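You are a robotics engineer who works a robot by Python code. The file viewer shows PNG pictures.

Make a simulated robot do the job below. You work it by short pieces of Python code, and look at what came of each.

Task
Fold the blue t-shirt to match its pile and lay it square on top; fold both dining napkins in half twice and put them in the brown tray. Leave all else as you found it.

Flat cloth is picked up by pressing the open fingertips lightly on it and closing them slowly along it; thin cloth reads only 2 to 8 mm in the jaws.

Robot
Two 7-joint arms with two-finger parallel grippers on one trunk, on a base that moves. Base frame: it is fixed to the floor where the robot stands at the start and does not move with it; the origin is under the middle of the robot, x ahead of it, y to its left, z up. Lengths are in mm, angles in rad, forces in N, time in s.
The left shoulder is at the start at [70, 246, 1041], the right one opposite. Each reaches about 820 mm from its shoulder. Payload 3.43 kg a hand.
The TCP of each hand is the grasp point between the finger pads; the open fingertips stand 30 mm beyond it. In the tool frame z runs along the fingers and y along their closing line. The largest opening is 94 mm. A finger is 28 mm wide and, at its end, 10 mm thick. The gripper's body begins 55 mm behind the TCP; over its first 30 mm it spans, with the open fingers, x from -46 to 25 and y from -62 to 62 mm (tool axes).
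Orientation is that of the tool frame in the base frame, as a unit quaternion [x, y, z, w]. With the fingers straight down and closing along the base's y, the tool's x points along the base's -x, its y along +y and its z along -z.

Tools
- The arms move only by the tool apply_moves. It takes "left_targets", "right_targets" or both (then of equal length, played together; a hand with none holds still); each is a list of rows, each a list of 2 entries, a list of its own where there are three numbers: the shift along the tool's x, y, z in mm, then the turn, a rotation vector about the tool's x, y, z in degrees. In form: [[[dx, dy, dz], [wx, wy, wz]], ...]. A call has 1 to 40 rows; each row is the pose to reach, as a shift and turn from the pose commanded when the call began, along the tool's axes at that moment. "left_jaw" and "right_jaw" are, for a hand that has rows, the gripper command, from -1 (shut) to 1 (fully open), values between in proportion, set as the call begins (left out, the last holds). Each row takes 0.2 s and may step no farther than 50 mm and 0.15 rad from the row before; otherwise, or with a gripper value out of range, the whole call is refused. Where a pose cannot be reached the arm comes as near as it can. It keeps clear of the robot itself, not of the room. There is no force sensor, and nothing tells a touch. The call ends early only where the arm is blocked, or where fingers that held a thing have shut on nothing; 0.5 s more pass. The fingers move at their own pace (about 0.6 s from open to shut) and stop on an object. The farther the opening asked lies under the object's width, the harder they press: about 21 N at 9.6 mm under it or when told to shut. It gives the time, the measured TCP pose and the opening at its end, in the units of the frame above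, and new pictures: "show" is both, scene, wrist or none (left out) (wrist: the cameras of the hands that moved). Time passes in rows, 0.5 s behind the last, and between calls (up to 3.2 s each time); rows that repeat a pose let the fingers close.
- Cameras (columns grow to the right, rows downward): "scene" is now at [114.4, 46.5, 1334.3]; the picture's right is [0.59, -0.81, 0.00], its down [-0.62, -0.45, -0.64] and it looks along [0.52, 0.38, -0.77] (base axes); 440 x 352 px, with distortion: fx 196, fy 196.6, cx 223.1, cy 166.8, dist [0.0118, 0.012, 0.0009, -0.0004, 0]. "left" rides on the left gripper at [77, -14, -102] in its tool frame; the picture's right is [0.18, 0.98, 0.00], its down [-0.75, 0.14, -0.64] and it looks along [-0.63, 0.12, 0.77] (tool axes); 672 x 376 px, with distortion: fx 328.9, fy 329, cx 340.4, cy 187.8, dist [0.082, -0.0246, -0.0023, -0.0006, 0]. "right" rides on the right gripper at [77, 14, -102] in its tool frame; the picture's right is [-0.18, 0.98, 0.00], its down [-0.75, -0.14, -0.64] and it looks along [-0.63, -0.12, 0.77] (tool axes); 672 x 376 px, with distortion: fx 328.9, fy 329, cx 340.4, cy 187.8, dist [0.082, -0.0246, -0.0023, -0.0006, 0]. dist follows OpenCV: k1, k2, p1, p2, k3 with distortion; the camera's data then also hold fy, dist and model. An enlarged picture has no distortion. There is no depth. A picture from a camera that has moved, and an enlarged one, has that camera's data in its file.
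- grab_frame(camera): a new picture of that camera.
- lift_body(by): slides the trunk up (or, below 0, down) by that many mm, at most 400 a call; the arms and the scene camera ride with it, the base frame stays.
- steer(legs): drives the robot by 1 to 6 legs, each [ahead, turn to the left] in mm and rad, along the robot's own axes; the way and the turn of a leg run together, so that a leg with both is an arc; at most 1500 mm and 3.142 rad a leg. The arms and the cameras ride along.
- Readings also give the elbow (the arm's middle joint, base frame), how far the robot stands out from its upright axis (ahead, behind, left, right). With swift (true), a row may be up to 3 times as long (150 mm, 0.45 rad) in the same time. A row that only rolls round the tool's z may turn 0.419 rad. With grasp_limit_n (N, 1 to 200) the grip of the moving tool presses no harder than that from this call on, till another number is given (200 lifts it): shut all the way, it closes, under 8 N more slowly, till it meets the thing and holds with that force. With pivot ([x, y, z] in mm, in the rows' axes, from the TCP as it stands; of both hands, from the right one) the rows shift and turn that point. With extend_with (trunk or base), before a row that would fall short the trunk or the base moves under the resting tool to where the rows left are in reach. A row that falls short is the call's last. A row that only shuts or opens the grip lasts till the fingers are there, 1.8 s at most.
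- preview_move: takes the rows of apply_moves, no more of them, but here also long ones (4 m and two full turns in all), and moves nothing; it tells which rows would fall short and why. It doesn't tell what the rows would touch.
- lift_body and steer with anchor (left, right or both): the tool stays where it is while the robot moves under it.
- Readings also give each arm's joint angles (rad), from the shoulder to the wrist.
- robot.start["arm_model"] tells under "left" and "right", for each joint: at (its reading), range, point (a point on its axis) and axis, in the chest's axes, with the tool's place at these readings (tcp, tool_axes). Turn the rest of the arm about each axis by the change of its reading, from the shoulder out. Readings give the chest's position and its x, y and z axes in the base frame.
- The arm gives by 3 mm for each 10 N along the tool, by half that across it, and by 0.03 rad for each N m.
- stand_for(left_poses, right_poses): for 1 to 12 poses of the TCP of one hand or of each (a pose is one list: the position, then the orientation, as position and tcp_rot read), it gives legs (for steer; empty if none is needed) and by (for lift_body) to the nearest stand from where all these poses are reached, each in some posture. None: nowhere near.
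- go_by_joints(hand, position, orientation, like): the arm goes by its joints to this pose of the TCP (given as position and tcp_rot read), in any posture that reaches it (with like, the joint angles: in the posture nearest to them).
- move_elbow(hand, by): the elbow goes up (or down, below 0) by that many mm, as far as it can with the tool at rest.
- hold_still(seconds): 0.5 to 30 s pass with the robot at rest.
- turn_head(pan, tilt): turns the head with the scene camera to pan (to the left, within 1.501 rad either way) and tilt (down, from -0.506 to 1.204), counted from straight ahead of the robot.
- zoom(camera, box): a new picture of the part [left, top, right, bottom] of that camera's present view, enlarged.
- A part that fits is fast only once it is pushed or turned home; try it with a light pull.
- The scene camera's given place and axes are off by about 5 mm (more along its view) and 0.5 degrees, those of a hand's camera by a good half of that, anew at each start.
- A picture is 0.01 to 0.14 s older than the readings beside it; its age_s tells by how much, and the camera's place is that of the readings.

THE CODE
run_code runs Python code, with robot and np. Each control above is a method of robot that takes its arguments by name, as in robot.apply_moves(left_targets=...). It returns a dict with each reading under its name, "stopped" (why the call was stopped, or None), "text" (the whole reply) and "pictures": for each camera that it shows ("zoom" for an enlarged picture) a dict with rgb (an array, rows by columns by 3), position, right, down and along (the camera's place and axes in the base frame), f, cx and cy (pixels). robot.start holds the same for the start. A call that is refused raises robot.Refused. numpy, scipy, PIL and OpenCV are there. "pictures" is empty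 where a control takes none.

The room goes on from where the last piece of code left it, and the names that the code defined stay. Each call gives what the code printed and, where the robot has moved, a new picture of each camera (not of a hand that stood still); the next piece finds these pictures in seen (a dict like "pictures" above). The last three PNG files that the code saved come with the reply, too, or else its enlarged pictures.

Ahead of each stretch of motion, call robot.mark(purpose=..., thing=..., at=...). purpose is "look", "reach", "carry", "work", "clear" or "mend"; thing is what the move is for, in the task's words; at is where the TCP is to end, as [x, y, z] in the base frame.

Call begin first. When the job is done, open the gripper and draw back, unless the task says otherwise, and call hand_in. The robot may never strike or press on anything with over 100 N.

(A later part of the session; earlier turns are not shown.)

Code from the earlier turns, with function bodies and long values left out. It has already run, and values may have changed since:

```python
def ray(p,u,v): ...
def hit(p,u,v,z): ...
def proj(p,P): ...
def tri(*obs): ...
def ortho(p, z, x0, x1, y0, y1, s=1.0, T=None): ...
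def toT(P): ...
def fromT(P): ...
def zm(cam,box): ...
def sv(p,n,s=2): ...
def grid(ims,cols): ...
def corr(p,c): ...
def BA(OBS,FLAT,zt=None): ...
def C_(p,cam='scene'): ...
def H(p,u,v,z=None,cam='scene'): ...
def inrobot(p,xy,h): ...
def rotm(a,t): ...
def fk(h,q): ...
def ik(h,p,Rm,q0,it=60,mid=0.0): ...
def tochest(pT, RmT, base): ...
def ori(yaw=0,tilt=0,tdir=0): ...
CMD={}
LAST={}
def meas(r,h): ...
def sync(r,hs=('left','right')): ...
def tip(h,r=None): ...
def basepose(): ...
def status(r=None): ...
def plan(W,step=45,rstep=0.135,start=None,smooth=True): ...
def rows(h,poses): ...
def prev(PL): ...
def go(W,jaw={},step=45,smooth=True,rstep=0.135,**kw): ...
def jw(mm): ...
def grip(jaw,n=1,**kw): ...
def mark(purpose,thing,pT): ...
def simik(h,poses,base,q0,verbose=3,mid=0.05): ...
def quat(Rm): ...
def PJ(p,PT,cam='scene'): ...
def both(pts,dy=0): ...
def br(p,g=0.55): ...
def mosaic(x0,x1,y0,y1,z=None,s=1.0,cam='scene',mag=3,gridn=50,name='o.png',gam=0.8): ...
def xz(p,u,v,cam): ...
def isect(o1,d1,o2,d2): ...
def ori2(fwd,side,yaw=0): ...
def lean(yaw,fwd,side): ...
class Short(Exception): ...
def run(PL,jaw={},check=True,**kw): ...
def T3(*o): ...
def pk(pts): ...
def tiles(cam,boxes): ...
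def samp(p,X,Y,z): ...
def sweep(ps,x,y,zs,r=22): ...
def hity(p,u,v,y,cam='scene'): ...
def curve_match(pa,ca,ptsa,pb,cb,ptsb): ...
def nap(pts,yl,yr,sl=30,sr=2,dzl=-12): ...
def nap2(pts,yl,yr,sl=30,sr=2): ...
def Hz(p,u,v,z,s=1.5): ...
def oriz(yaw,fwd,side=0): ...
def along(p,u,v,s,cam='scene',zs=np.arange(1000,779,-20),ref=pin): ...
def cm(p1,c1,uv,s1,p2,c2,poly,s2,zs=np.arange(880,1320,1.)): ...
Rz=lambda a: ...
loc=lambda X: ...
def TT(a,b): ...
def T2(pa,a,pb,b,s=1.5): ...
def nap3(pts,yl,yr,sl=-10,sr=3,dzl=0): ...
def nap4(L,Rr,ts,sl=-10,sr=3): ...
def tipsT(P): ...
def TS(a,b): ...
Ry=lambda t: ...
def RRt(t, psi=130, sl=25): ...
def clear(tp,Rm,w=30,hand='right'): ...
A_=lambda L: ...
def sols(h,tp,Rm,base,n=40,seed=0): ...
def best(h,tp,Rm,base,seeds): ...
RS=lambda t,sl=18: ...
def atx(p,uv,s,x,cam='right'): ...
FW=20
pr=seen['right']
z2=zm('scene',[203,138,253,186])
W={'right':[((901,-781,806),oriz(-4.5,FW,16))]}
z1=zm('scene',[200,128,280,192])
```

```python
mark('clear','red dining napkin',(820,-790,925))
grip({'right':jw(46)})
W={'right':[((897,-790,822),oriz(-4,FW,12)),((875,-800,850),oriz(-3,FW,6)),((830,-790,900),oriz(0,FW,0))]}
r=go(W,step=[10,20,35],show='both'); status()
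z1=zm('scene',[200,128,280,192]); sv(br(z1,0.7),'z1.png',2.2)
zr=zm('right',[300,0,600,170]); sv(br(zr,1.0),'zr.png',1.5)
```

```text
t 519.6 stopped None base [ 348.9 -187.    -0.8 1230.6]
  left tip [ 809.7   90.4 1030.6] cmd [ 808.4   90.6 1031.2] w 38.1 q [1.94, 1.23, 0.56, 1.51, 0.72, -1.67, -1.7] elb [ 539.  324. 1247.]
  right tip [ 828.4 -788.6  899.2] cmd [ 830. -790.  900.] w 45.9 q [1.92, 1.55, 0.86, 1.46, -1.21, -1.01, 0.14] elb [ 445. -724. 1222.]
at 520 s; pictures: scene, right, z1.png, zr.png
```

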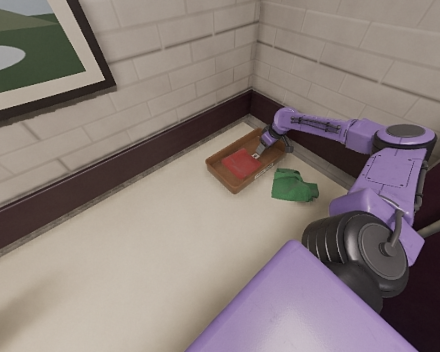

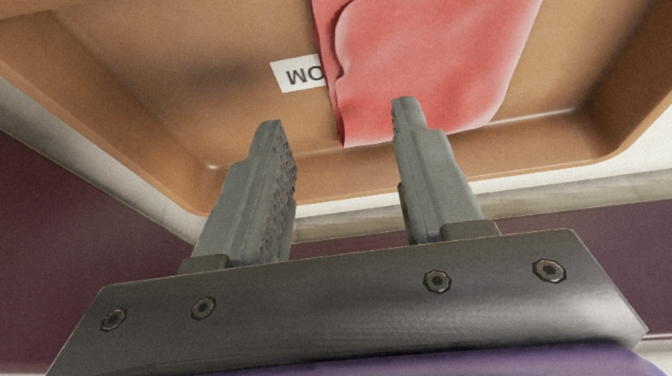

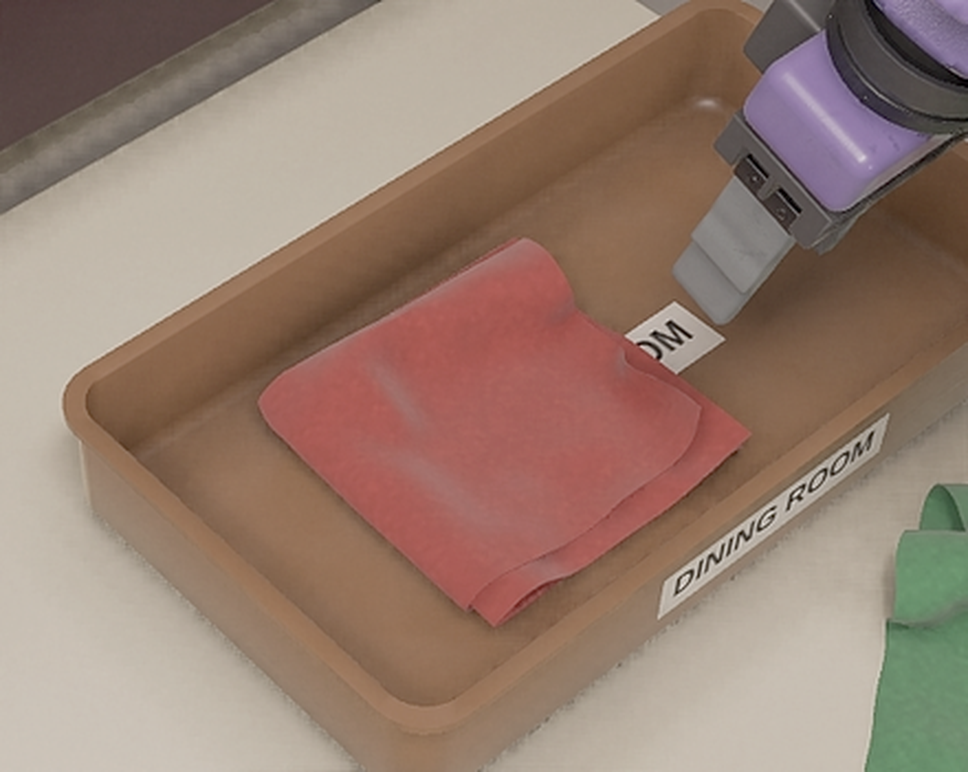

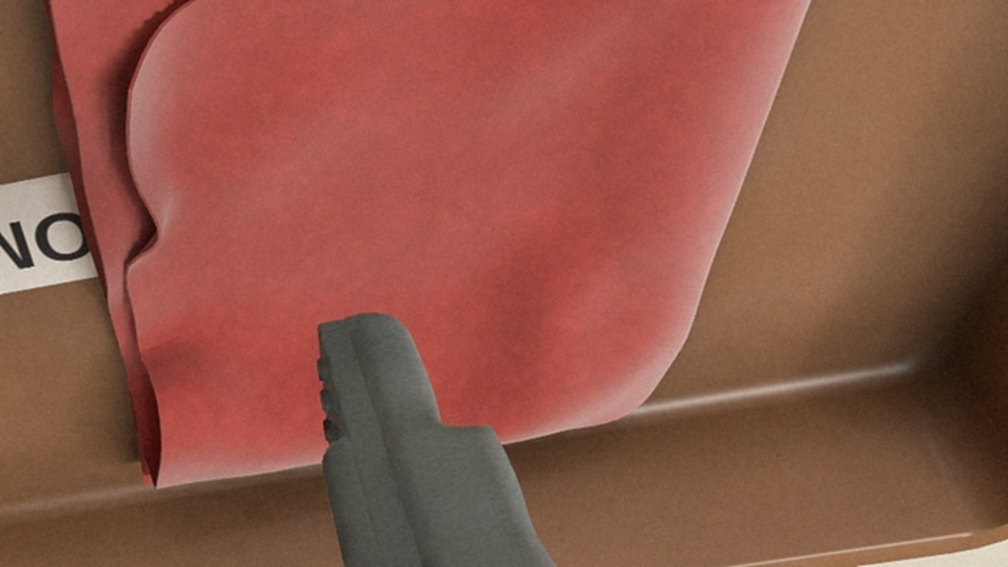

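```python
z2=zm('scene',[236,150,268,176]); sv(br(z2,0.65),'z2.png',1.8)
for z in (792,800,810): print(z,Hz(z1,700,405,z,2.2),Hz(z1,751,435,z,2.2))
Ed=[(190,0),(150,35),(130,100),(130,170),(158,235),(128,265)]
for uv in [(700,405),(680,393),(650,378),(625,360)]: print(cm(z1,'scene',uv,2.2,zr,'right',Ed,1.5,zs=np.arange(780,840,.25)))
zg=zm('scene',[262,158,330,212]); sv(br(zg,0.7),'zg.png',2.2)
mosaic(480,800,-980,-640,z=786,s=0.5,name='o.png')
```

```text
792 [ 846. -801.  792.] [ 821. -805.  792.]
800 [ 842. -795.  800.] [ 817. -799.  800.]
810 [ 837. -788.  810.] [ 812. -791.  810.]
(np.float64(0.40147861099004634), array([ 837., -788.,  809.]), array([133.,  89.]))
(np.float64(0.3222282879764735), array([ 850., -791.,  804.]), array([130., 134.]))
(np.float64(0.37723261858178925), array([ 867., -792.,  798.]), array([138., 188.]))
(np.float64(0.1555544560467354), array([ 881., -791.,  799.]), array([153., 240.]))
at 520 s; pictures: z2.png, zg.png, o.png
```

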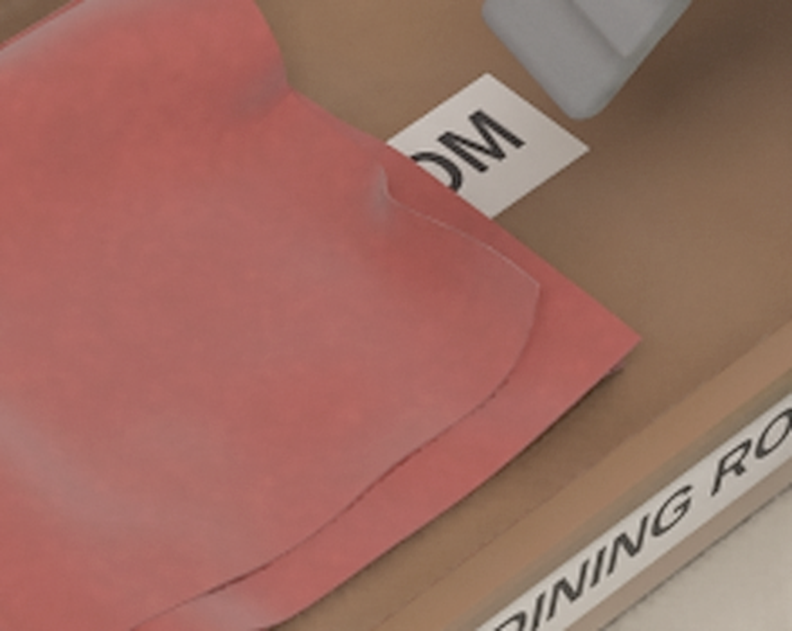

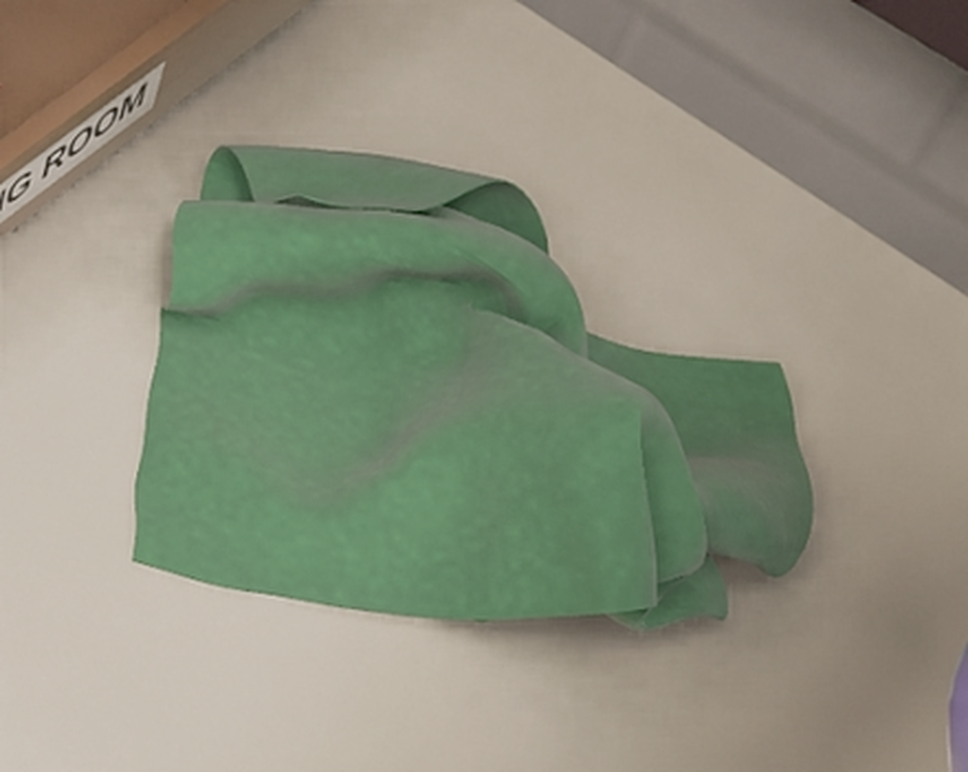

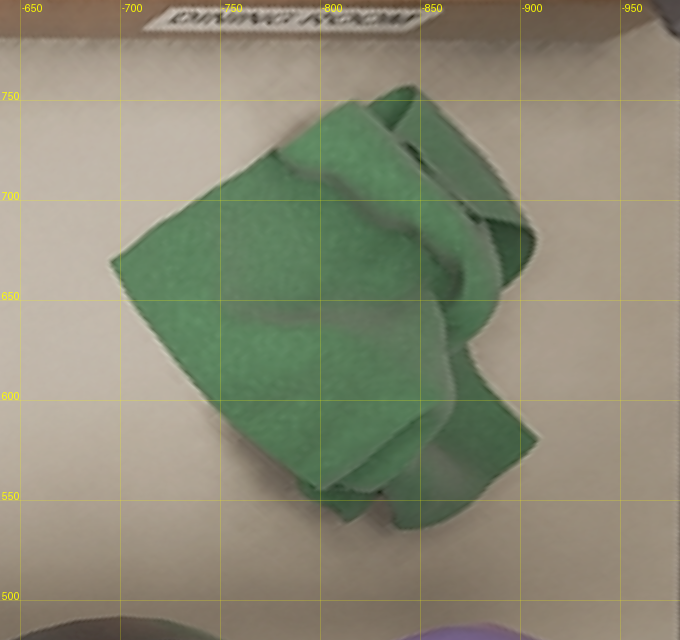

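```python
G1=Hz(zg,133,561,782,2.2); print(G1,Hz(zg,147,400,783,2.2),Hz(zg,240,589,783,2.2))
u=np.array([0.56,-0.83,0]); v=np.array([-0.83,-0.56,0])
Pg=G1+21*u+28*v; print(Pg)
mark('reach','green dining napkin',(Pg[0],Pg[1],860))
r=robot.move_elbow(hand='right',by=70); sync(r); status()
W={'right':[((745,-765,895),ori(-25,10,0)),((680,-737,862),ori(-52,2,0)),((Pg[0],Pg[1],825),ori(-56,0,0))]}
r=go(W,jaw={'right':jw(40)},show='both'); status()
```

```text
[ 670. -697.  782.] [ 705. -746.  783.] [ 641. -713.  783.]
[ 658.5 -730.1  782. ]
t 521.5 stopped None base [ 348.1 -185.9   -0.8 1231.4]
  left tip [ 809.1   91.5 1030.6] cmd [ 809.1   91.5 1030.6] w 38.1 q [1.94, 1.23, 0.56, 1.5, 0.72, -1.67, -1.71] elb [ 539.  325. 1248.]
  right tip [ 829.  -788.3  901.8] cmd [ 829.  -788.3  901.8] w 45.9 q [2.59, 1.25, -0.1, 1.46, -0.87, -0.71, -0.07] elb [ 482. -712. 1290.]
t 524.7 stopped None base [ 348.7 -186.9   -0.8 1230.5]
  left tip [ 809.7   90.5 1030.6] cmd [ 809.1   91.5 1030.6] w 38.1 q [1.94, 1.23, 0.56, 1.51, 0.72, -1.67, -1.7] elb [ 539.  324. 1247.]
  right tip [ 659.  -731.5  823.7] cmd [ 658.5 -730.1  825. ] w 40.0 q [2.46, 0.86, -0.53, 1.83, -0.5, -0.39, 0.68] elb [ 543. -666. 1352.]
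at 525 s; pictures: scene, right
```

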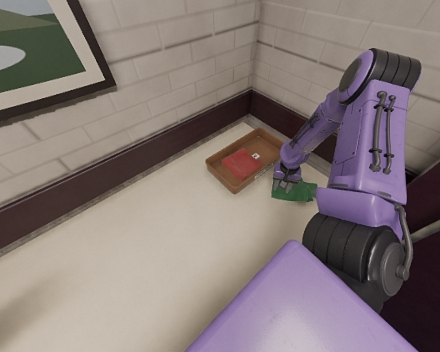

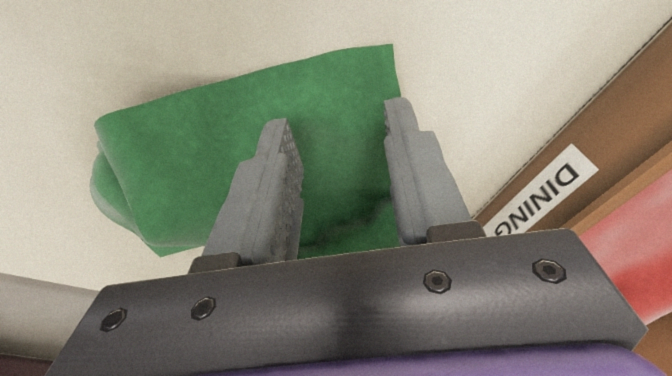

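```python
pr=seen['right']
c0=H(pr,392,44,782.5,'right'); c1=H(pr,400,96,782.5,'right'); c2=H(pr,290,64,783,'right')
print(np.round(c0,1),np.round(c1,1),np.round(c2,1),np.degrees(np.arctan2(*(c1-c0)[[1,0]])),np.degrees(np.arctan2(*(c2-c0)[[1,0]])))
off=np.array(tip('right'))-np.array([658.5,-730.1,825])
Pg=c0+21*u+28*v; print(np.round(Pg,1),off)
tx,ty=(Pg-off)[:2]
mark('reach','green dining napkin',(tx,ty,810))
r=go({'right':[((tx,ty,795),None),((tx,ty,780.6),None)]},step=[16,7]); status()
r=grip({'right':-1},grasp_limit_n=21,show='both'); status()
```

```text
[ 670.8 -698.2  782.5] [ 687.9 -719.8  782.5] [ 627.6 -727.1  783. ] -51.56720822962003 -146.24860368005415
[ 659.3 -731.3  782.5] [ 0.5 -1.4 -1.3]
t 526.0 stopped None base [ 347.9 -186.    -0.8 1231.5]
  left tip [ 808.9   91.1 1030.7] cmd [ 809.1   91.5 1030.6] w 38.1 q [1.94, 1.23, 0.56, 1.5, 0.72, -1.67, -1.71] elb [ 540.  324. 1248.]
  right tip [ 659.2 -731.2  781.3] cmd [ 658.9 -730.   780.6] w 40.0 q [2.26, 0.93, -0.39, 1.74, -0.56, -0.34, 0.7] elb [ 556. -675. 1315.]
t 531.2 stopped None base [ 348.3 -186.1   -0.8 1231.3]
  left tip [ 809.3   91.2 1030.6] cmd [ 809.1   91.5 1030.6] w 38.1 q [1.94, 1.23, 0.56, 1.51, 0.72, -1.67, -1.71] elb [ 539.  324. 1248.]
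  right tip [ 659.5 -731.4  781.3] cmd [ 658.9 -730.   780.6] w 2.5 q [2.26, 0.93, -0.39, 1.74, -0.56, -0.34, 0.7] elb [ 556. -675. 1315.]
at 531 s; pictures: scene, right
```

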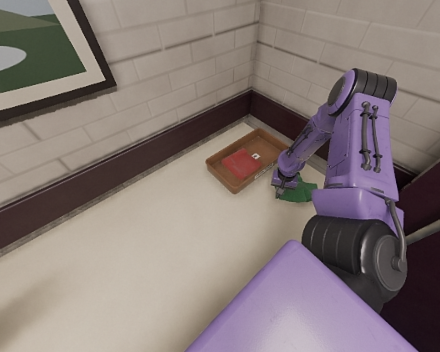

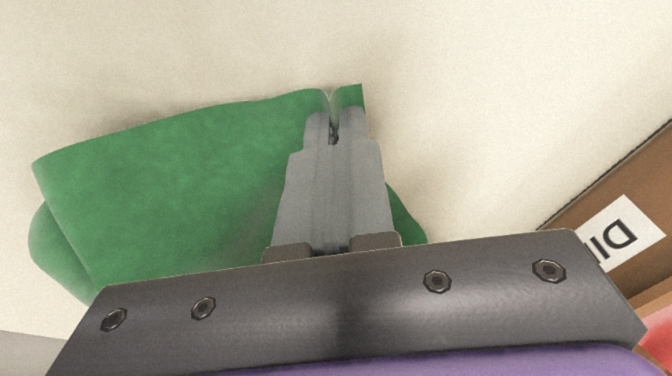

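```python
W={'right':[((660,-728,900),ori(-50,0,0)),((670,-700,1080),ori(-20,0,0)),((700,-600,1240),ori(25,0,0)),((785,-410,1292),ori(70,0,0)),((825,-270,1295),ori(90,3,90))],
   'left':[((809,91,1030),None),((809,91,1030),None),((812,70,1028),None),((820,5,1022),None),((825,-60,1020),ori(-90,88,-90))]}
P=plan(W,step=38); pv=prev(P)
if 'every row is in reach' in pv['text']:
    mark('carry','green dining napkin',(825,-272,1325))
    r=go(W,step=38,show='none'); status()
    mark('look','green dining napkin',(825,-272,1325))
    r=robot.turn_head(pan=0.0,tilt=0.75)
    robot.hold_still(seconds=1.5)
    z1=zm('scene',[175,105,325,255]); sv(br(z1,0.7),'z1.png',2)
    zl=zm('left',[250,0,450,200]); sv(br(zl,0.7),'zl.png',1.6)
    zr=zm('right',[240,0,450,180]); sv(br(zr,0.9),'zr.png',1.3)
```

```text
24 rows: right hand would fall short: row 14, 15, 16, 17, 18, 19, 20, 21, 22, 23, 24 (row 14: the arm would meet the robot's body; short by 7.0 mm and 0.035 rad; another posture of the arm reaches the last pose; with extend_with the robot looks for a place from which the rows are in reach)
at 531 s; pictures: scene
```

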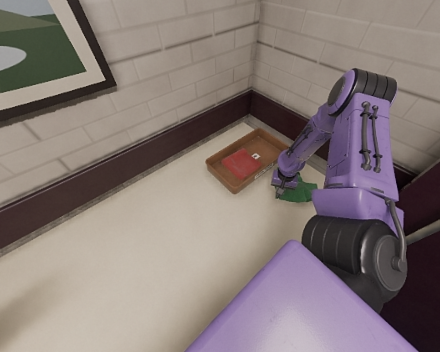

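```python
Ls=[((809,91,1030),None),((809,91,1030),None),((812,70,1028),None),((820,5,1022),None),((825,-60,1020),ori(-90,88,-90))]
opts=[[((660,-720,900),ori(-48,0,0)),((690,-620,1060),ori(-10,0,0)),((760,-470,1170),ori(35,5,90)),((815,-350,1250),ori(70,8,90)),((825,-270,1290),ori(90,5,90))],
      [((660,-720,900),ori(-48,0,0)),((690,-620,1060),ori(-10,12,90)),((760,-470,1170),ori(35,25,90)),((815,-350,1250),ori(70,18,90)),((825,-270,1290),ori(90,5,90))]]
for o in opts: prev(plan({'right':o,'left':Ls},step=38))
```

```text
22 rows: right hand would fall short: row 14, 15, 16, 17, 18, 19, 20, 21, 22 (row 14: the arm would meet the robot's body; short by 30.0 mm and 0.122 rad; another posture of the arm reaches the last pose; with extend_with the robot looks for a place from which the rows are in reach)
23 rows: right hand would fall short: row 20, 21, 22, 23 (row 20: the arm would meet the robot's body; short by 4.0 mm and 0.017 rad; another posture of the arm reaches the last pose; with extend_with the robot looks for a place from which the rows are in reach)
at 531 s; pictures: scene
```

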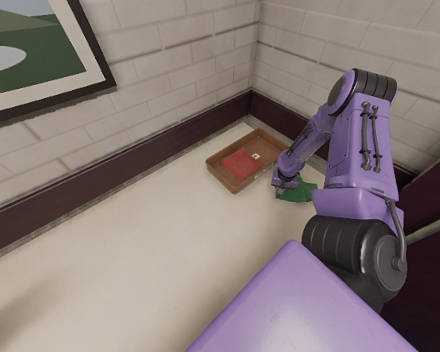

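```python
mark('carry','green dining napkin',(825,-272,1320))
r=go({'right':[((660,-720,900),ori(-48,0,0)),((690,-620,1060),ori(-10,8,90)),((740,-500,1150),ori(28,12,90))]},step=38,show='none'); status()
r=robot.move_elbow(hand='right',by=-110); sync(r); status()
W={'right':[((805,-370,1245),ori(68,8,90)),((825,-270,1290),ori(90,3,90))],'left':[((818,15,1025),None),((825,-60,1018),ori(-90,88,-90))]}
pv=prev(plan(W,step=35))
if 'every row is in reach' in pv['text']:
    r=go(W,step=35,show='none'); status()
    mark('look','green dining napkin',(825,-272,1320))
    r=robot.turn_head(pan=0.0,tilt=0.75)
    robot.hold_still(seconds=1.5)
    z1=zm('scene',[175,105,325,255]); sv(br(z1,0.7),'z1.png',2)
    zl=zm('left',[250,0,450,200]); sv(br(zl,0.7),'zl.png',1.6)
    zr=zm('right',[240,0,450,180]); sv(br(zr,0.9),'zr.png',1.3)
```

```text
t 535.2 stopped None base [ 348.7 -186.8   -0.8 1230.8]
  left tip [ 809.5   90.6 1030.7] cmd [ 809.1   91.5 1030.6] w 38.1 q [1.94, 1.23, 0.56, 1.51, 0.72, -1.67, -1.71] elb [ 539.  324. 1247.]
  right tip [ 742.2 -501.4 1149.1] cmd [ 740. -500. 1150.] w 2.2 q [2.96, -0.25, -0.47, 2.06, 0.93, -1.41, -0.79] elb [ 492. -376. 1505.]
t 535.7 stopped None base [ 348.7 -186.8   -0.8 1230.8]
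  left tip [ 809.5   90.6 1030.6] cmd [ 809.5   90.6 1030.6] w 38.1 q [1.94, 1.23, 0.56, 1.51, 0.72, -1.67, -1.71] elb [ 539.  324. 1247.]
  right tip [ 742.1 -501.4 1149.1] cmd [ 742.1 -501.4 1149.1] w 2.2 q [2.96, -0.25, -0.47, 2.06, 0.93, -1.41, -0.79] elb [ 492. -376. 1505.]
9 rows: right hand would fall short: row 2, 3, 4, 5, 6, 7, 8, 9 (row 2: the arm would meet the robot's body; short by 27.0 mm and 0.105 rad; another posture of the arm reaches the last pose; with extend_with the robot looks for a place from which the rows are in reach)
at 536 s; pictures: scene, right
```

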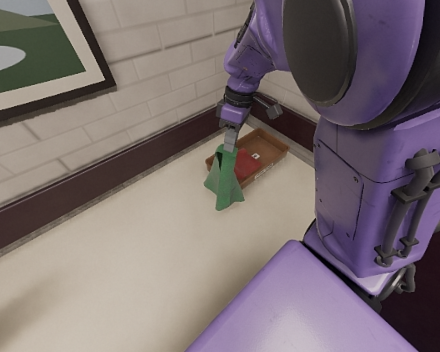

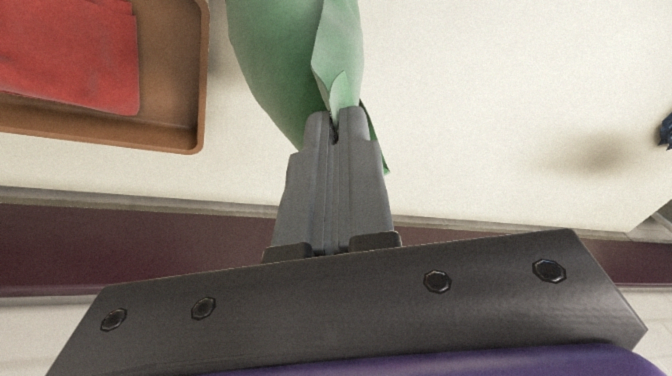

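```python
Rc_=CMD['right'][1]
print(np.round(quat(Rc_),3),LAST['right_tcp_rot'],np.round(fromT(np.array(tip('right'))-30*Rc_[:,2])),LAST['right_position'])
ok=abs(abs(np.dot(quat(Rc_),LAST['right_tcp_rot']))-1)<0.01
if ok:
    Rm=ori(90,3,90); tp=np.array([825,-270,1290.])
    mark('carry','green dining napkin',tp-30*Rm[:,2])
    r=robot.go_by_joints(hand='right',position=[float(x) for x in fromT(tp-30*Rm[:,2])],orientation=[float(x) for x in quat(Rm)],like=[2.3,0.45,1.2,1.35,0.0,-2.1,0.0]); sync(r); status()
    mark('reach','green dining napkin',(825,-30,1019))
    r=go({'left':[((825,-60,1018),ori(-90,88,-90))]},step=35)
    mark('look','green dining napkin',(825,-30,1019))
    r=robot.turn_head(pan=0.0,tilt=0.75)
    robot.hold_still(seconds=1.0)
    z1=zm('scene',[175,105,325,255]); sv(br(z1,0.7),'z1.png',2)
    zl=zm('left',[250,0,450,200]); sv(br(zl,0.7),'zl.png',1.6)
    zr=zm('right',[240,0,450,180]); sv(br(zr,0.9),'zr.png',1.3)
```

```text
[-0.6  0.8  0.1 -0. ] [-0.609, 0.786, 0.102, -0.023] [ 876.  203. 1178.] [876.2, 202.9, 1178.4]
Traceback (most recent call last):
  File "code224", line 7, in <module>
    r=robot.go_by_joints(hand='right',position=[float(x) for x in fromT(tp-30*Rm[:,2])],orientation=[float(x) for x in quat(Rm)],like=[2.3,0.45,1.2,1.35,0.0,-2.1,0.0]); sync(r); status()
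Refused: it found no way there; nothing moved
at 536 s; pictures: scene
```

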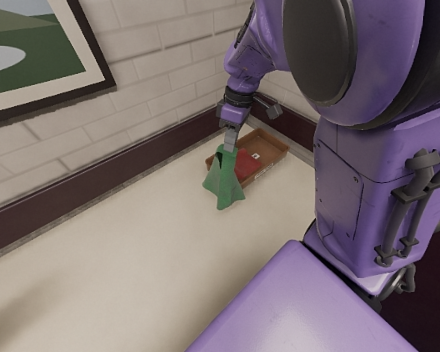

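```python
mark('look','green dining napkin',(742,-507,1178))
r=robot.turn_head(pan=0.0,tilt=0.75)
Rm=ori(90,3,90); tp=np.array([825,-270,1290.])
pv=prev(plan({'right':[((805,-370,1245),ori(68,8,90)),(tp,Rm)]},step=35))
try:
    mark('carry','green dining napkin',tp-30*Rm[:,2])
    r=robot.go_by_joints(hand='right',position=[float(x) for x in fromT(tp-30*Rm[:,2])],orientation=[float(x) for x in quat(Rm)],like=[2.3,0.45,1.2,1.35,0.0,-2.1,0.0]); sync(r); status()
except robot.Refused as e: print(e)
```

```text
9 rows: right hand would fall short: row 2, 3, 4, 5, 6, 7, 8, 9 (row 2: the arm would meet the robot's body; short by 27.0 mm and 0.105 rad; another posture of the arm reaches the last pose; with extend_with the robot looks for a place from which the rows are in reach)
it found no way there; nothing moved
at 538 s; pictures: scene
```

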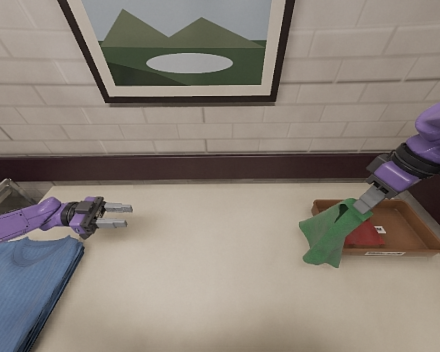

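```python
q0=np.array(LAST['right_joint angles']); bp=basepose()
for o in ([((760,-480,1175),ori(60,45,90))],[((770,-460,1190),ori(70,55,90))],[((770,-470,1180),ori(65,50,90)),((810,-340,1250),ori(90,45,90)),((825,-270,1290),ori(90,30,90))]):
    prev(plan({'right':o},step=35)); simik('right',A_(o),bp,q0,verbose=1)
```

```text
6 rows: every row is in reach
right 0 [ 760. -480. 1175.] q [2.91, 0.2, -0.41, 1.97, 1.1, -1.59, -1.32] err 0.0 0.0 elb [ 161. -316.  268.]
8 rows: every row is in reach
right 0 [ 770. -460. 1190.] q [2.91, 0.33, -0.34, 1.94, 1.15, -1.63, -1.43] err 0.0 0.0 elb [ 160. -349.  257.]
14 rows: right hand would fall short: row 14 (row 14: the arm would meet the robot's body; short by 31.0 mm and 0.087 rad; another posture of the arm reaches the last pose; with extend_with the robot looks for a place from which the rows are in reach)
right 0 [ 770. -470. 1180.] q [2.89, 0.27, -0.37, 1.93, 1.12, -1.61, -1.37] err 0.0 0.0 elb [ 164. -335.  261.]
right 1 [ 810. -340. 1250.] q [2.95, 0.13, -0.02, 1.84, 1.14, -1.48, -1.48] err 1.9 0.0 elb [ 154. -283.  276.]
right 2 [ 825. -270. 1290.] q [2.95, -0.03, 0.19, 1.63, 0.97, -1.5, -1.11] err 1.1 0.0 elb [ 154. -233.  278.]
at 540 s; pictures: scene
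```

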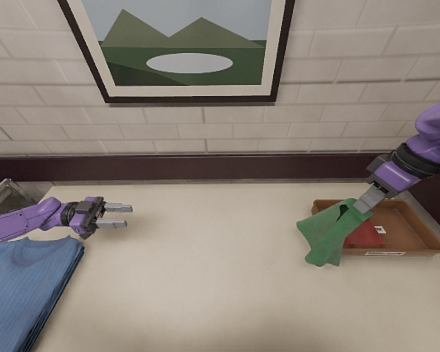

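```python
mark('carry','green dining napkin',(825,-272,1320))
r=go({'right':[((770,-462,1192),ori(70,55,90))]},step=35,show='none'); status()
r=robot.move_elbow(hand='right',by=-170); sync(r); status()
W={'right':[((808,-350,1255),ori(85,25,90)),((825,-270,1290),ori(90,3,90))],'left':[((818,15,1025),None),((825,-60,1018),ori(-90,88,-90))]}
pv=prev(plan(W,step=35))
if 'every row is in reach' in pv['text']:
    r=go(W,step=35,show='none'); status()
    robot.hold_still(seconds=2)
    z1=zm('scene',[175,105,325,255]); sv(br(z1,0.7),'z1.png',2)
    zl=zm('left',[250,0,450,200]); sv(br(zl,0.7),'zl.png',1.6)
    zr=zm('right',[240,0,450,180]); sv(br(zr,0.9),'zr.png',1.3)
```

```text
t 542.6 stopped None base [ 348.7 -186.8   -0.8 1230.9]
  left tip [ 809.6   90.5 1030.7] cmd [ 809.5   90.6 1030.6] w 38.1 q [1.94, 1.23, 0.56, 1.51, 0.72, -1.67, -1.71] elb [ 539.  324. 1248.]
  right tip [ 769.6 -462.2 1191.9] cmd [ 770. -462. 1192.] w 2.5 q [2.84, 0.16, -0.5, 1.87, 1.41, -1.9, -1.43] elb [ 523. -495. 1494.]
t 544.1 stopped None base [ 349.  -186.3   -0.8 1230.7]
  left tip [ 809.9   91.  1030.4] cmd [ 809.9   91.  1030.4] w 38.1 q [1.94, 1.23, 0.56, 1.51, 0.72, -1.67, -1.7] elb [ 539.  324. 1247.]
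  right tip [ 770.3 -461.8 1192.5] cmd [ 770.3 -461.8 1192.5] w 2.5 q [2.44, -0.31, -0.92, 1.87, 2.39, -2.73, -1.15] elb [ 611. -370. 1436.]
8 rows: right hand would fall short: row 5, 6, 7, 8 (row 5: the arm would meet the robot's body; short by 21.0 mm and 0.087 rad; another posture of the arm reaches the last pose; with extend_with the robot looks for a place from which the rows are in reach)
at 544 s; pictures: scene, right
```

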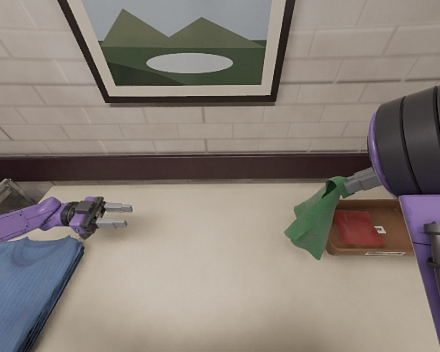

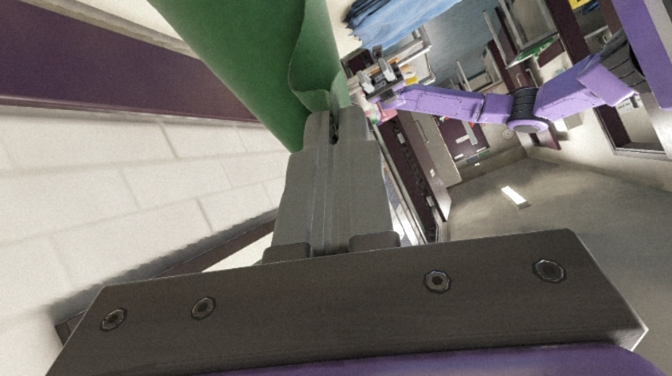

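```python
bp=basepose()
def gj(h,tp,Rm,like):
    tp=np.array(tp,float)
    r=robot.go_by_joints(hand=h,position=[float(x) for x in fromT(tp-30*Rm[:,2])],orientation=[float(x) for x in quat(Rm)],like=[float(x) for x in like]); sync(r); status(); return r
done=False
for tp,Rm in [((825,-270,1290),ori(90,3,90)),((815,-330,1260),ori(90,25,90)),((780,-440,1200),ori(80,45,90))]:
    pc,Rc=tochest(np.array(tp,float),Rm,bp)
    o=ik('right',pc,Rc,np.array([2.3,0.6,1.2,1.6,0.0,-1.7,-0.3]),it=100,mid=0.0); print(np.round(o[0],2),round(o[1],1),np.round(o[3][3]))
    try:
        mark('carry','green dining napkin',np.array(tp)-30*Rm[:,2])
        gj('right',tp,Rm,o[0]); done=True; break
    except robot.Refused as e: print(e)
```

```text
[ 2.5  0.4  1.1  1.5 -0.1 -1.9 -0.1] 0.0 [ 252. -332.  210.]
it found no way there; nothing moved
[ 2.4  0.8  1.1  1.7 -0.2 -1.6 -0.3] 0.0 [ 225. -442.  150.]
it found no way there; nothing moved
[ 2.3  1.4  1.1  1.9 -0.2 -1.6 -0.4] 0.0 [ 139. -526.   44.]
it found no way there; nothing moved
at 544 s; pictures: scene
```

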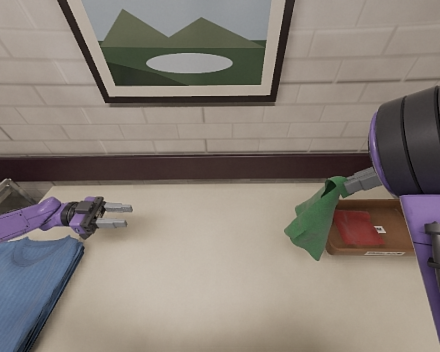

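```python
q=np.array(LAST['right_joint angles'],float); tp0=np.array(tip('right')); R0=CMD['right'][1].copy()
pc,Rc=tochest(tp0,R0,bp)
q=ik('right',pc,Rc,q,it=30)[0]; curve=[q]
dirn=np.array([0.3,0.5,0.4,0,-1,0.8,-0.2]); dirn/=np.linalg.norm(dirn)
for i in range(45):
    o=ik('right',pc,Rc,curve[-1]+0.12*dirn,it=30); dq=o[0]-curve[-1]
    if np.linalg.norm(dq)<1e-3: break
    dirn=dq/np.linalg.norm(dq); curve.append(o[0])
    if i%3==0: print(i+1,np.round(o[0],2).tolist(),round(o[1],1),np.round(o[3][3]+np.array([bp[0],bp[1],bp[3]])))
```

```text
1 [2.45, -0.37, -0.86, 1.93, 2.33, -2.61, -1.25] 0.0 [ 611. -350. 1433.]
4 [2.54, -0.29, -0.77, 1.93, 2.1, -2.41, -1.37] 0.0 [ 597. -370. 1452.]
7 [2.63, -0.18, -0.67, 1.93, 1.88, -2.21, -1.45] 0.0 [ 579. -399. 1471.]
10 [2.73, -0.04, -0.56, 1.93, 1.65, -2.01, -1.49] 0.0 [ 558. -436. 1487.]
13 [2.82, 0.12, -0.46, 1.93, 1.43, -1.83, -1.48] 0.0 [ 534. -479. 1494.]
16 [2.9, 0.29, -0.37, 1.93, 1.2, -1.67, -1.43] 0.0 [ 511. -527. 1490.]
19 [2.95, 0.44, -0.3, 1.93, 1.01, -1.56, -1.36] 3.0 [ 496. -565. 1478.]
22 [2.95, 0.46, -0.29, 1.93, 0.99, -1.55, -1.35] 4.9 [ 496. -569. 1476.]
at 544 s; pictures: none, as the robot has not moved
```

```python
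def swing(tp,Rm,qs,n=70,show=False):
    pc,Rc=tochest(np.array(tp,float),Rm,bp)
    q=ik('right',pc,Rc,qs,it=80)[0]; cv=[q]; E=[]
    dirn=np.array([0.3,0.5,0.4,0,-1,0.8,-0.2]); dirn/=np.linalg.norm(dirn)
    for i in range(n):
        o=ik('right',pc,Rc,cv[-1]+0.12*dirn,it=25); dq=o[0]-cv[-1]
        if np.linalg.norm(dq)<1e-2 or o[1]>1: break
        dirn=dq/np.linalg.norm(dq); cv.append(o[0]); E.append(o[3][3]+np.array([bp[0],bp[1],bp[3]]))
        if o[0][2]>1.0: break
    cv=np.array(cv)
    return cv,np.array(E)
qs=np.array(LAST['right_joint angles'],float)
for tp,Rm in [((860,-420,1190),ori(80,45,90)),((900,-400,1190),ori(85,35,90)),((880,-380,1150),ori(85,30,90)),((920,-360,1180),ori(90,25,90)),((860,-400,1120),ori(85,40,90))]:
    cv,E=swing(tp,Rm,qs); print(tp,len(cv),'q1max',round(cv[:,0].max(),2),np.round(cv[0],2).tolist(),np.round(cv[-1],2).tolist(),np.round(E[-1]),end=' '); prev(plan({'right':[(tp,Rm)]}))
```

```text
(860, -420, 1190) 33 q1max 2.71 [2.42, -0.38, -0.72, 1.64, 2.1, -2.23, -1.42] [2.18, 1.09, 1.06, 1.64, -0.14, -1.5, -0.6] [ 556. -677. 1308.] 3 rows: every row is in reach
(900, -400, 1190) 29 q1max 2.61 [2.42, -0.38, -0.64, 1.47, 1.87, -2.0, -1.46] [2.18, 0.87, 1.04, 1.47, -0.18, -1.54, -0.63] [ 598. -637. 1336.] 4 rows: every row is in reach
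(880, -380, 1150) 28 q1max 2.63 [2.52, -0.38, -0.45, 1.62, 1.6, -1.69, -1.61] [2.15, 0.88, 1.04, 1.62, -0.35, -1.43, -0.56] [ 597. -640. 1330.] 4 rows: every row is in reach
(920, -360, 1180) 25 q1max 2.55 [2.47, -0.38, -0.45, 1.38, 1.53, -1.74, -1.49] [2.17, 0.67, 1.02, 1.38, -0.26, -1.55, -0.62] [ 629. -592. 1355.] 5 rows: every row is in reach
(860, -400, 1120) 32 q1max 2.6 [2.41, -0.38, -0.57, 1.71, 1.87, -1.87, -1.75] [2.05, 1.07, 1.08, 1.71, -0.34, -1.34, -0.72] [ 570. -673. 1293.] 3 rows: every row is in reach
at 545 s; pictures: scene
```

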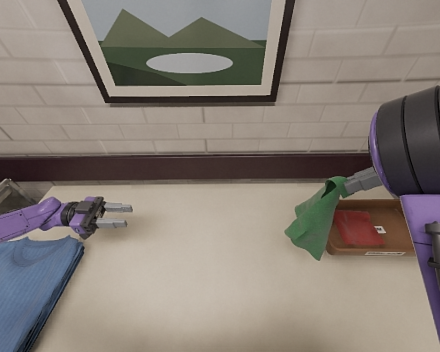

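```python
tp1=(905,-365,1195); R1=ori(90,27,90)
mark('carry','green dining napkin',(905,-378,1222))
r=go({'right':[(tp1,R1)]},step=35,show='none'); status()
cv,E=swing(tp1,R1,np.array(LAST['right_joint angles'],float)); print(len(cv),np.round(cv[-1],2))
tpH=(825,-270,1290); RH=ori(90,3,90)
try:
    mark('carry','green dining napkin',(825,-272,1320))
    gj('right',tpH,RH,[2.5,0.4,1.1,1.5,-0.1,-1.9,-0.1])
except robot.Refused as e:
    print(e)
    try: gj('right',tp1,R1,cv[-1])
    except robot.Refused as e:
        print(e); gj('right',tp1,R1,cv[len(cv)//2]); gj('right',tp1,R1,cv[-1])
```

```text
t 548.2 stopped None base [ 348.5 -186.9   -0.8 1231. ]
  left tip [ 809.5   90.5 1030.7] cmd [ 809.9   91.  1030.4] w 38.1 q [1.94, 1.23, 0.56, 1.51, 0.72, -1.67, -1.71] elb [ 539.  324. 1248.]
  right tip [ 903.6 -364.8 1195.5] cmd [ 905. -365. 1195.] w 2.5 q [2.64, -0.08, -0.15, 1.4, 1.1, -1.61, -1.38] elb [ 580. -419. 1470.]
20 [ 2.2  0.7  1.   1.4 -0.2 -1.6 -0.6]
t 550.6 stopped None base [ 348.6 -186.9   -0.8 1230.9]
  left tip [ 809.5   90.5 1030.6] cmd [ 809.5   90.5 1030.6] w 38.1 q [1.94, 1.23, 0.56, 1.51, 0.72, -1.67, -1.71] elb [ 539.  324. 1248.]
  right tip [ 825.2 -270.2 1290.3] cmd [ 825.2 -270.2 1290.3] w 2.2 q [2.54, 0.35, 1.04, 1.39, 0.01, -1.99, -0.09] elb [ 584. -511. 1454.]
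at 551 s; pictures: scene, right
```

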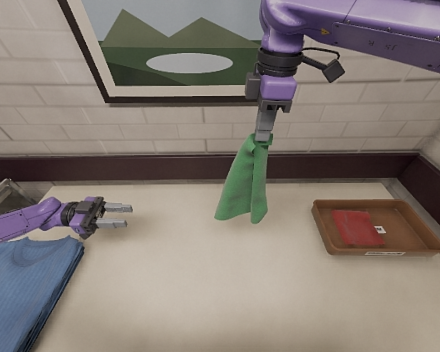

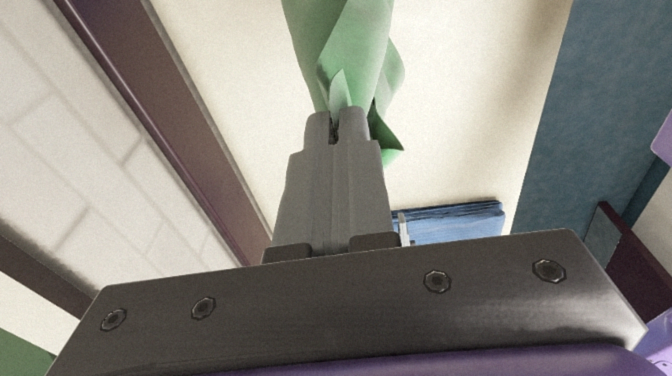

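```python
mark('reach','green dining napkin',(820,-20,1024))
r=go({'left':[((820,-50,1023),ori(-90,88,-90))]},step=35); status()
z1=zm('scene',[190,120,310,240]); sv(br(z1,0.7),'z1.png',2)
zl=zm('left',[250,0,450,200]); sv(br(zl,0.7),'zl.png',1.6)
zr=zm('right',[240,0,450,180]); sv(br(zr,0.9),'zr.png',1.3)
```

```text
t 552.4 stopped None base [ 348.4 -186.2   -0.8 1230.9]
  left tip [ 819.4  -49.8 1023. ] cmd [ 820.  -50. 1023.] w 38.1 q [1.79, 1.02, 0.68, 1.69, 0.81, -1.29, -2.0] elb [ 593.  293. 1246.]
  right tip [ 825.1 -269.2 1290.2] cmd [ 825.2 -270.2 1290.3] w 2.2 q [2.54, 0.35, 1.04, 1.39, 0.01, -1.99, -0.1] elb [ 584. -511. 1454.]
at 553 s; pictures: scene, left, z1.png, zl.png, zr.png
```

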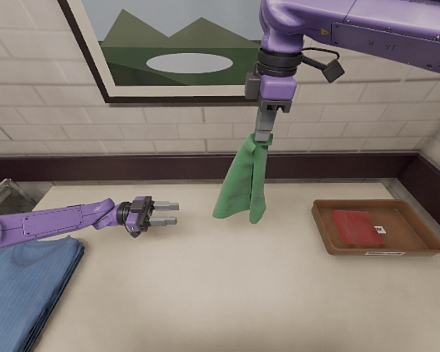

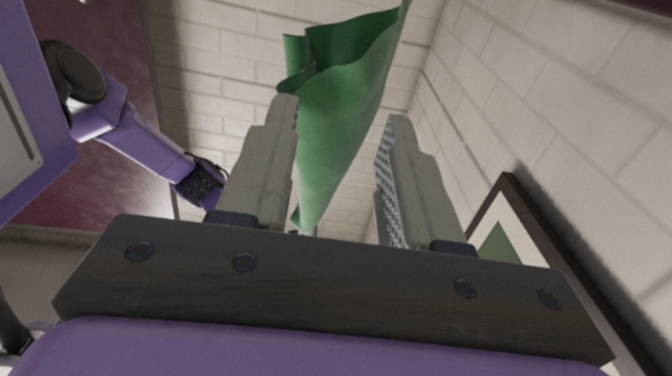

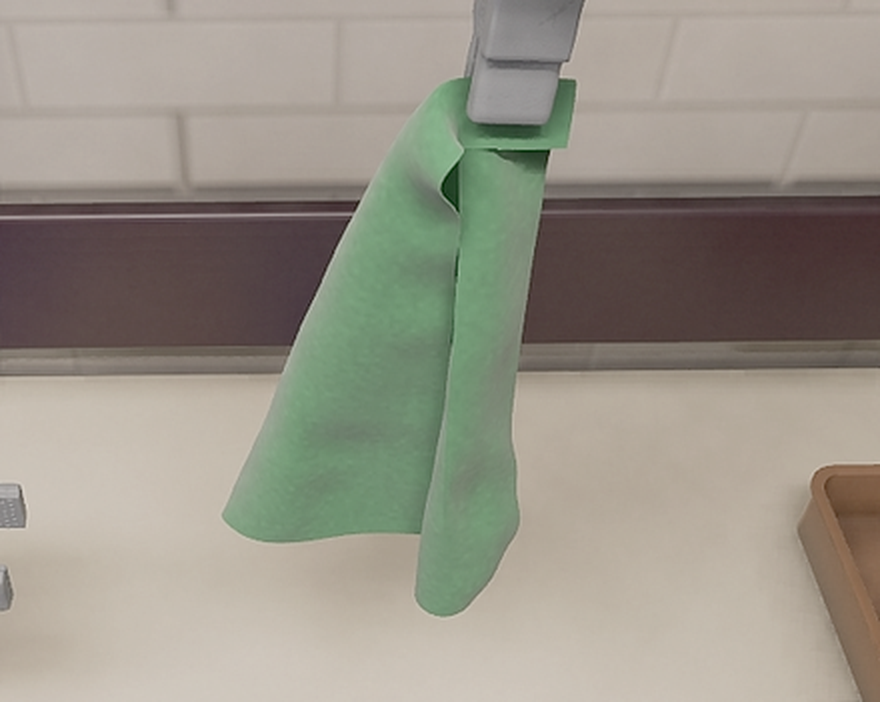

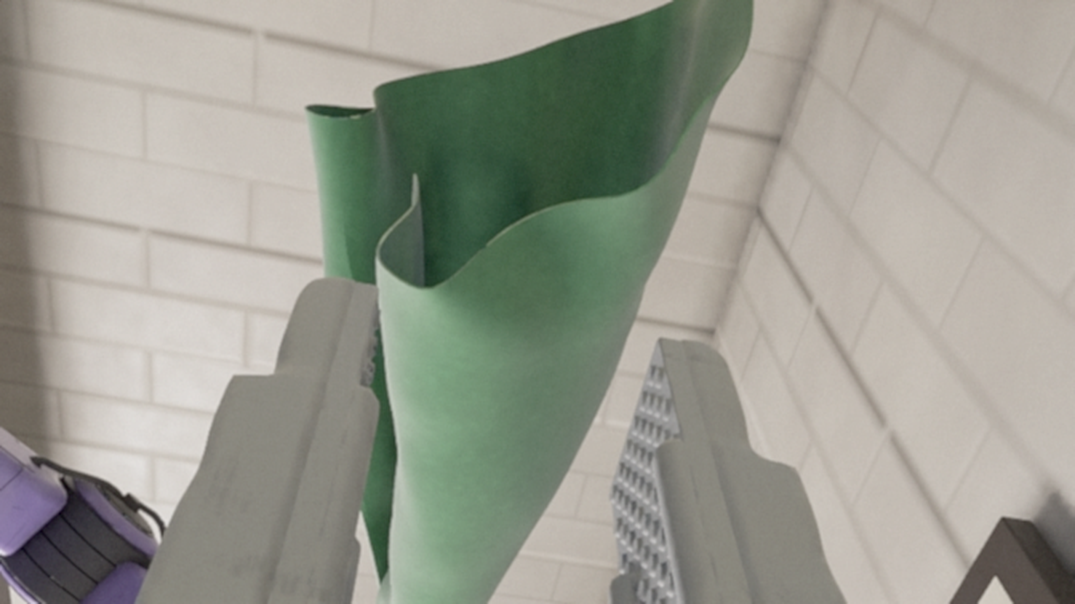

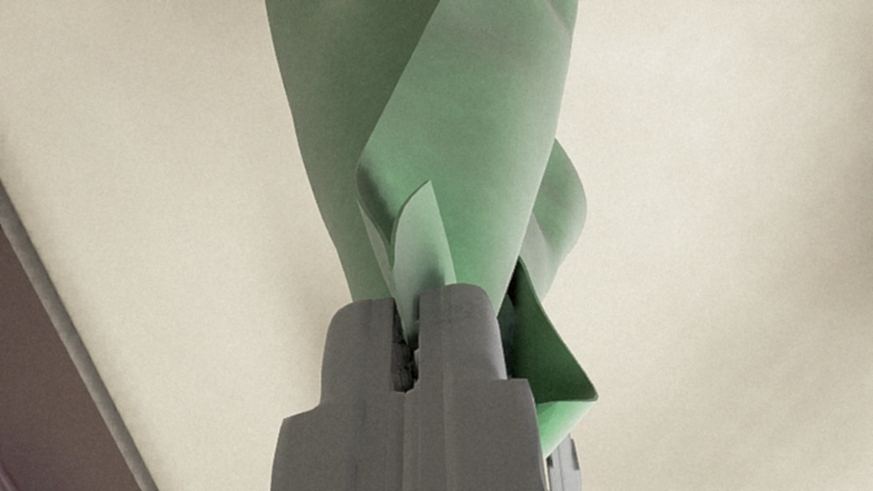

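```python
for a,tl_,tp in [(60,68,(880,-280,1290)),(75,70,(890,-280,1290)),(45,65,(870,-290,1290))]:
    Rm=Rz(a)@ori(90,tl_,-90)
    print(a,tl_,end=' '); prev(plan({'right':[(tp,Rm)]}))
    simik('right',A_([(np.array(tip('right'))*0.5+0.5*np.array(tp),Rz(a/2)@ori(90,tl_/2,-90)),(tp,Rm)]),basepose(),np.array(LAST['right_joint angles']),verbose=1)
```

```text
60 68 12 rows: every row is in reach
right 0 [ 853. -275. 1290.] q [2.49, 0.15, 1.06, 1.45, -0.4, -2.17, -0.37] err 0.0 0.0 elb [ 256. -263.  223.]
right 1 [ 880. -280. 1290.] q [2.44, 0.3, 1.13, 1.89, -1.26, -2.02, -0.54] err 0.0 0.0 elb [ 263. -305.  210.]
75 70 14 rows: every row is in reach
right 0 [ 858. -275. 1290.] q [2.47, 0.2, 1.12, 1.5, -0.51, -2.13, -0.48] err 0.0 0.0 elb [ 260. -277.  218.]
right 1 [ 890. -280. 1290.] q [2.33, 0.49, 1.22, 2.02, -1.59, -1.83, -0.79] err 0.0 0.0 elb [ 271. -359.  178.]
45 65 11 rows: every row is in reach
right 0 [ 848. -280. 1290.] q [2.52, 0.12, 1.01, 1.41, -0.29, -2.21, -0.27] err 0.0 0.0 elb [ 253. -256.  226.]
right 1 [ 870. -290. 1290.] q [2.52, 0.15, 1.03, 1.74, -0.94, -2.14, -0.37] err 0.0 0.0 elb [ 252. -265.  226.]
at 555 s; pictures: scene
```

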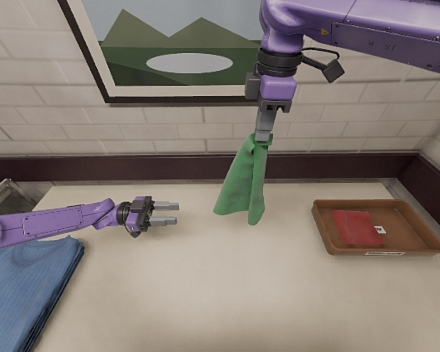

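```python
import inspect
status()
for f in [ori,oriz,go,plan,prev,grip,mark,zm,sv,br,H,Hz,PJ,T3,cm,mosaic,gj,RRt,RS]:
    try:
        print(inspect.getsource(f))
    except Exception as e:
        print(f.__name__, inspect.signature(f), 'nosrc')
```

```text
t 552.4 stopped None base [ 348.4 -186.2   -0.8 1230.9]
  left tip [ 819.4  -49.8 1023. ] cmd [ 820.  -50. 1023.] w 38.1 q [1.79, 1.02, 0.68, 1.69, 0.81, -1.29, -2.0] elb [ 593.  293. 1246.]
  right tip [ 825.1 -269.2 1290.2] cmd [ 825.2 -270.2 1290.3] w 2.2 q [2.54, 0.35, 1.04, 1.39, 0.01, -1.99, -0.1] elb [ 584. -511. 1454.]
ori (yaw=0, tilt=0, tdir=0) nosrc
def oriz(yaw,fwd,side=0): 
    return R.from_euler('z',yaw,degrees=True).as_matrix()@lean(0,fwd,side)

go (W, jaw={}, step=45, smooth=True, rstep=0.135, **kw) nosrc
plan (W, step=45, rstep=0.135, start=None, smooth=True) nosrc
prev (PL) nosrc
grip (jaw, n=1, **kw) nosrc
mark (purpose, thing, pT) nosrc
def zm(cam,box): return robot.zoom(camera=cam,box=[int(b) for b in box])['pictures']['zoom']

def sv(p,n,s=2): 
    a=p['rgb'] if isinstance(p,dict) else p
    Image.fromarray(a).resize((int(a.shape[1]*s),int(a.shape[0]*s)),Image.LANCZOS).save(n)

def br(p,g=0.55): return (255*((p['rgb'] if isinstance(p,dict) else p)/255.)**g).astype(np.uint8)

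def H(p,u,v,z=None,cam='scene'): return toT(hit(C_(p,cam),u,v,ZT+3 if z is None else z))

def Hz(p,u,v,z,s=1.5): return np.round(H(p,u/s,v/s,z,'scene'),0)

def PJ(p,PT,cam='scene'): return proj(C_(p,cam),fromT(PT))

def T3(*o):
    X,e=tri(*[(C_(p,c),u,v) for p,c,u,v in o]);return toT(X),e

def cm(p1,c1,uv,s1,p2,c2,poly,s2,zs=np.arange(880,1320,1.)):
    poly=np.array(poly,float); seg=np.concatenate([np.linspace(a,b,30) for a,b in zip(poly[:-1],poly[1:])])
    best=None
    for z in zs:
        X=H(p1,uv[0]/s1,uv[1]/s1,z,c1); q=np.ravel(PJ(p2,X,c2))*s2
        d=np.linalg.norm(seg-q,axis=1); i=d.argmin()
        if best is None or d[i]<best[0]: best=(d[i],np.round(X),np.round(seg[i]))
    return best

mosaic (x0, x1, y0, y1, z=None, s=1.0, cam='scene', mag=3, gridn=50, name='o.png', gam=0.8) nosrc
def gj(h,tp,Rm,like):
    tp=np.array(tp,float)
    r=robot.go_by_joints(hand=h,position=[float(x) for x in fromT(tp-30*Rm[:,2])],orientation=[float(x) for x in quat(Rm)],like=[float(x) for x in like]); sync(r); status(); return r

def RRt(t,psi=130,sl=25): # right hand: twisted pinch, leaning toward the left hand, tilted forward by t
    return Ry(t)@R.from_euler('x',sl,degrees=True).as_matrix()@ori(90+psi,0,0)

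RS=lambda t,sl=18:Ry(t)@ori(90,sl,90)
at 555 s; pictures: none, as the robot has not moved
```

```python
ps=robot.grab_frame(camera='scene')['pictures']['scene']
pl=robot.grab_frame(camera='left')['pictures']['left']
pr=robot.grab_frame(camera='right')['pictures']['right']
sv(br(ps,0.7),'a.png',2.5); sv(br(pl,0.7),'b.png',1.5); sv(br(pr,0.7),'c.png',1.5)
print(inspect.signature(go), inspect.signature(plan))
print(np.round(ori(90,3,90),2)); print(np.round(Rz(60)@ori(90,68,-90),2)); print(np.round(ori(-90,88,-90),2))
```

```text
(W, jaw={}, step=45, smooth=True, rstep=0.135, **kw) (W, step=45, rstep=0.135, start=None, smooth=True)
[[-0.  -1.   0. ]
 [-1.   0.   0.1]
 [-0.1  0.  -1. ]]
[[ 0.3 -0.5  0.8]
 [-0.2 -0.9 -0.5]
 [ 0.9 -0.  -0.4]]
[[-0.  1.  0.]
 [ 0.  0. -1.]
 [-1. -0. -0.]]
at 555 s; pictures: a.png, b.png, c.png
```

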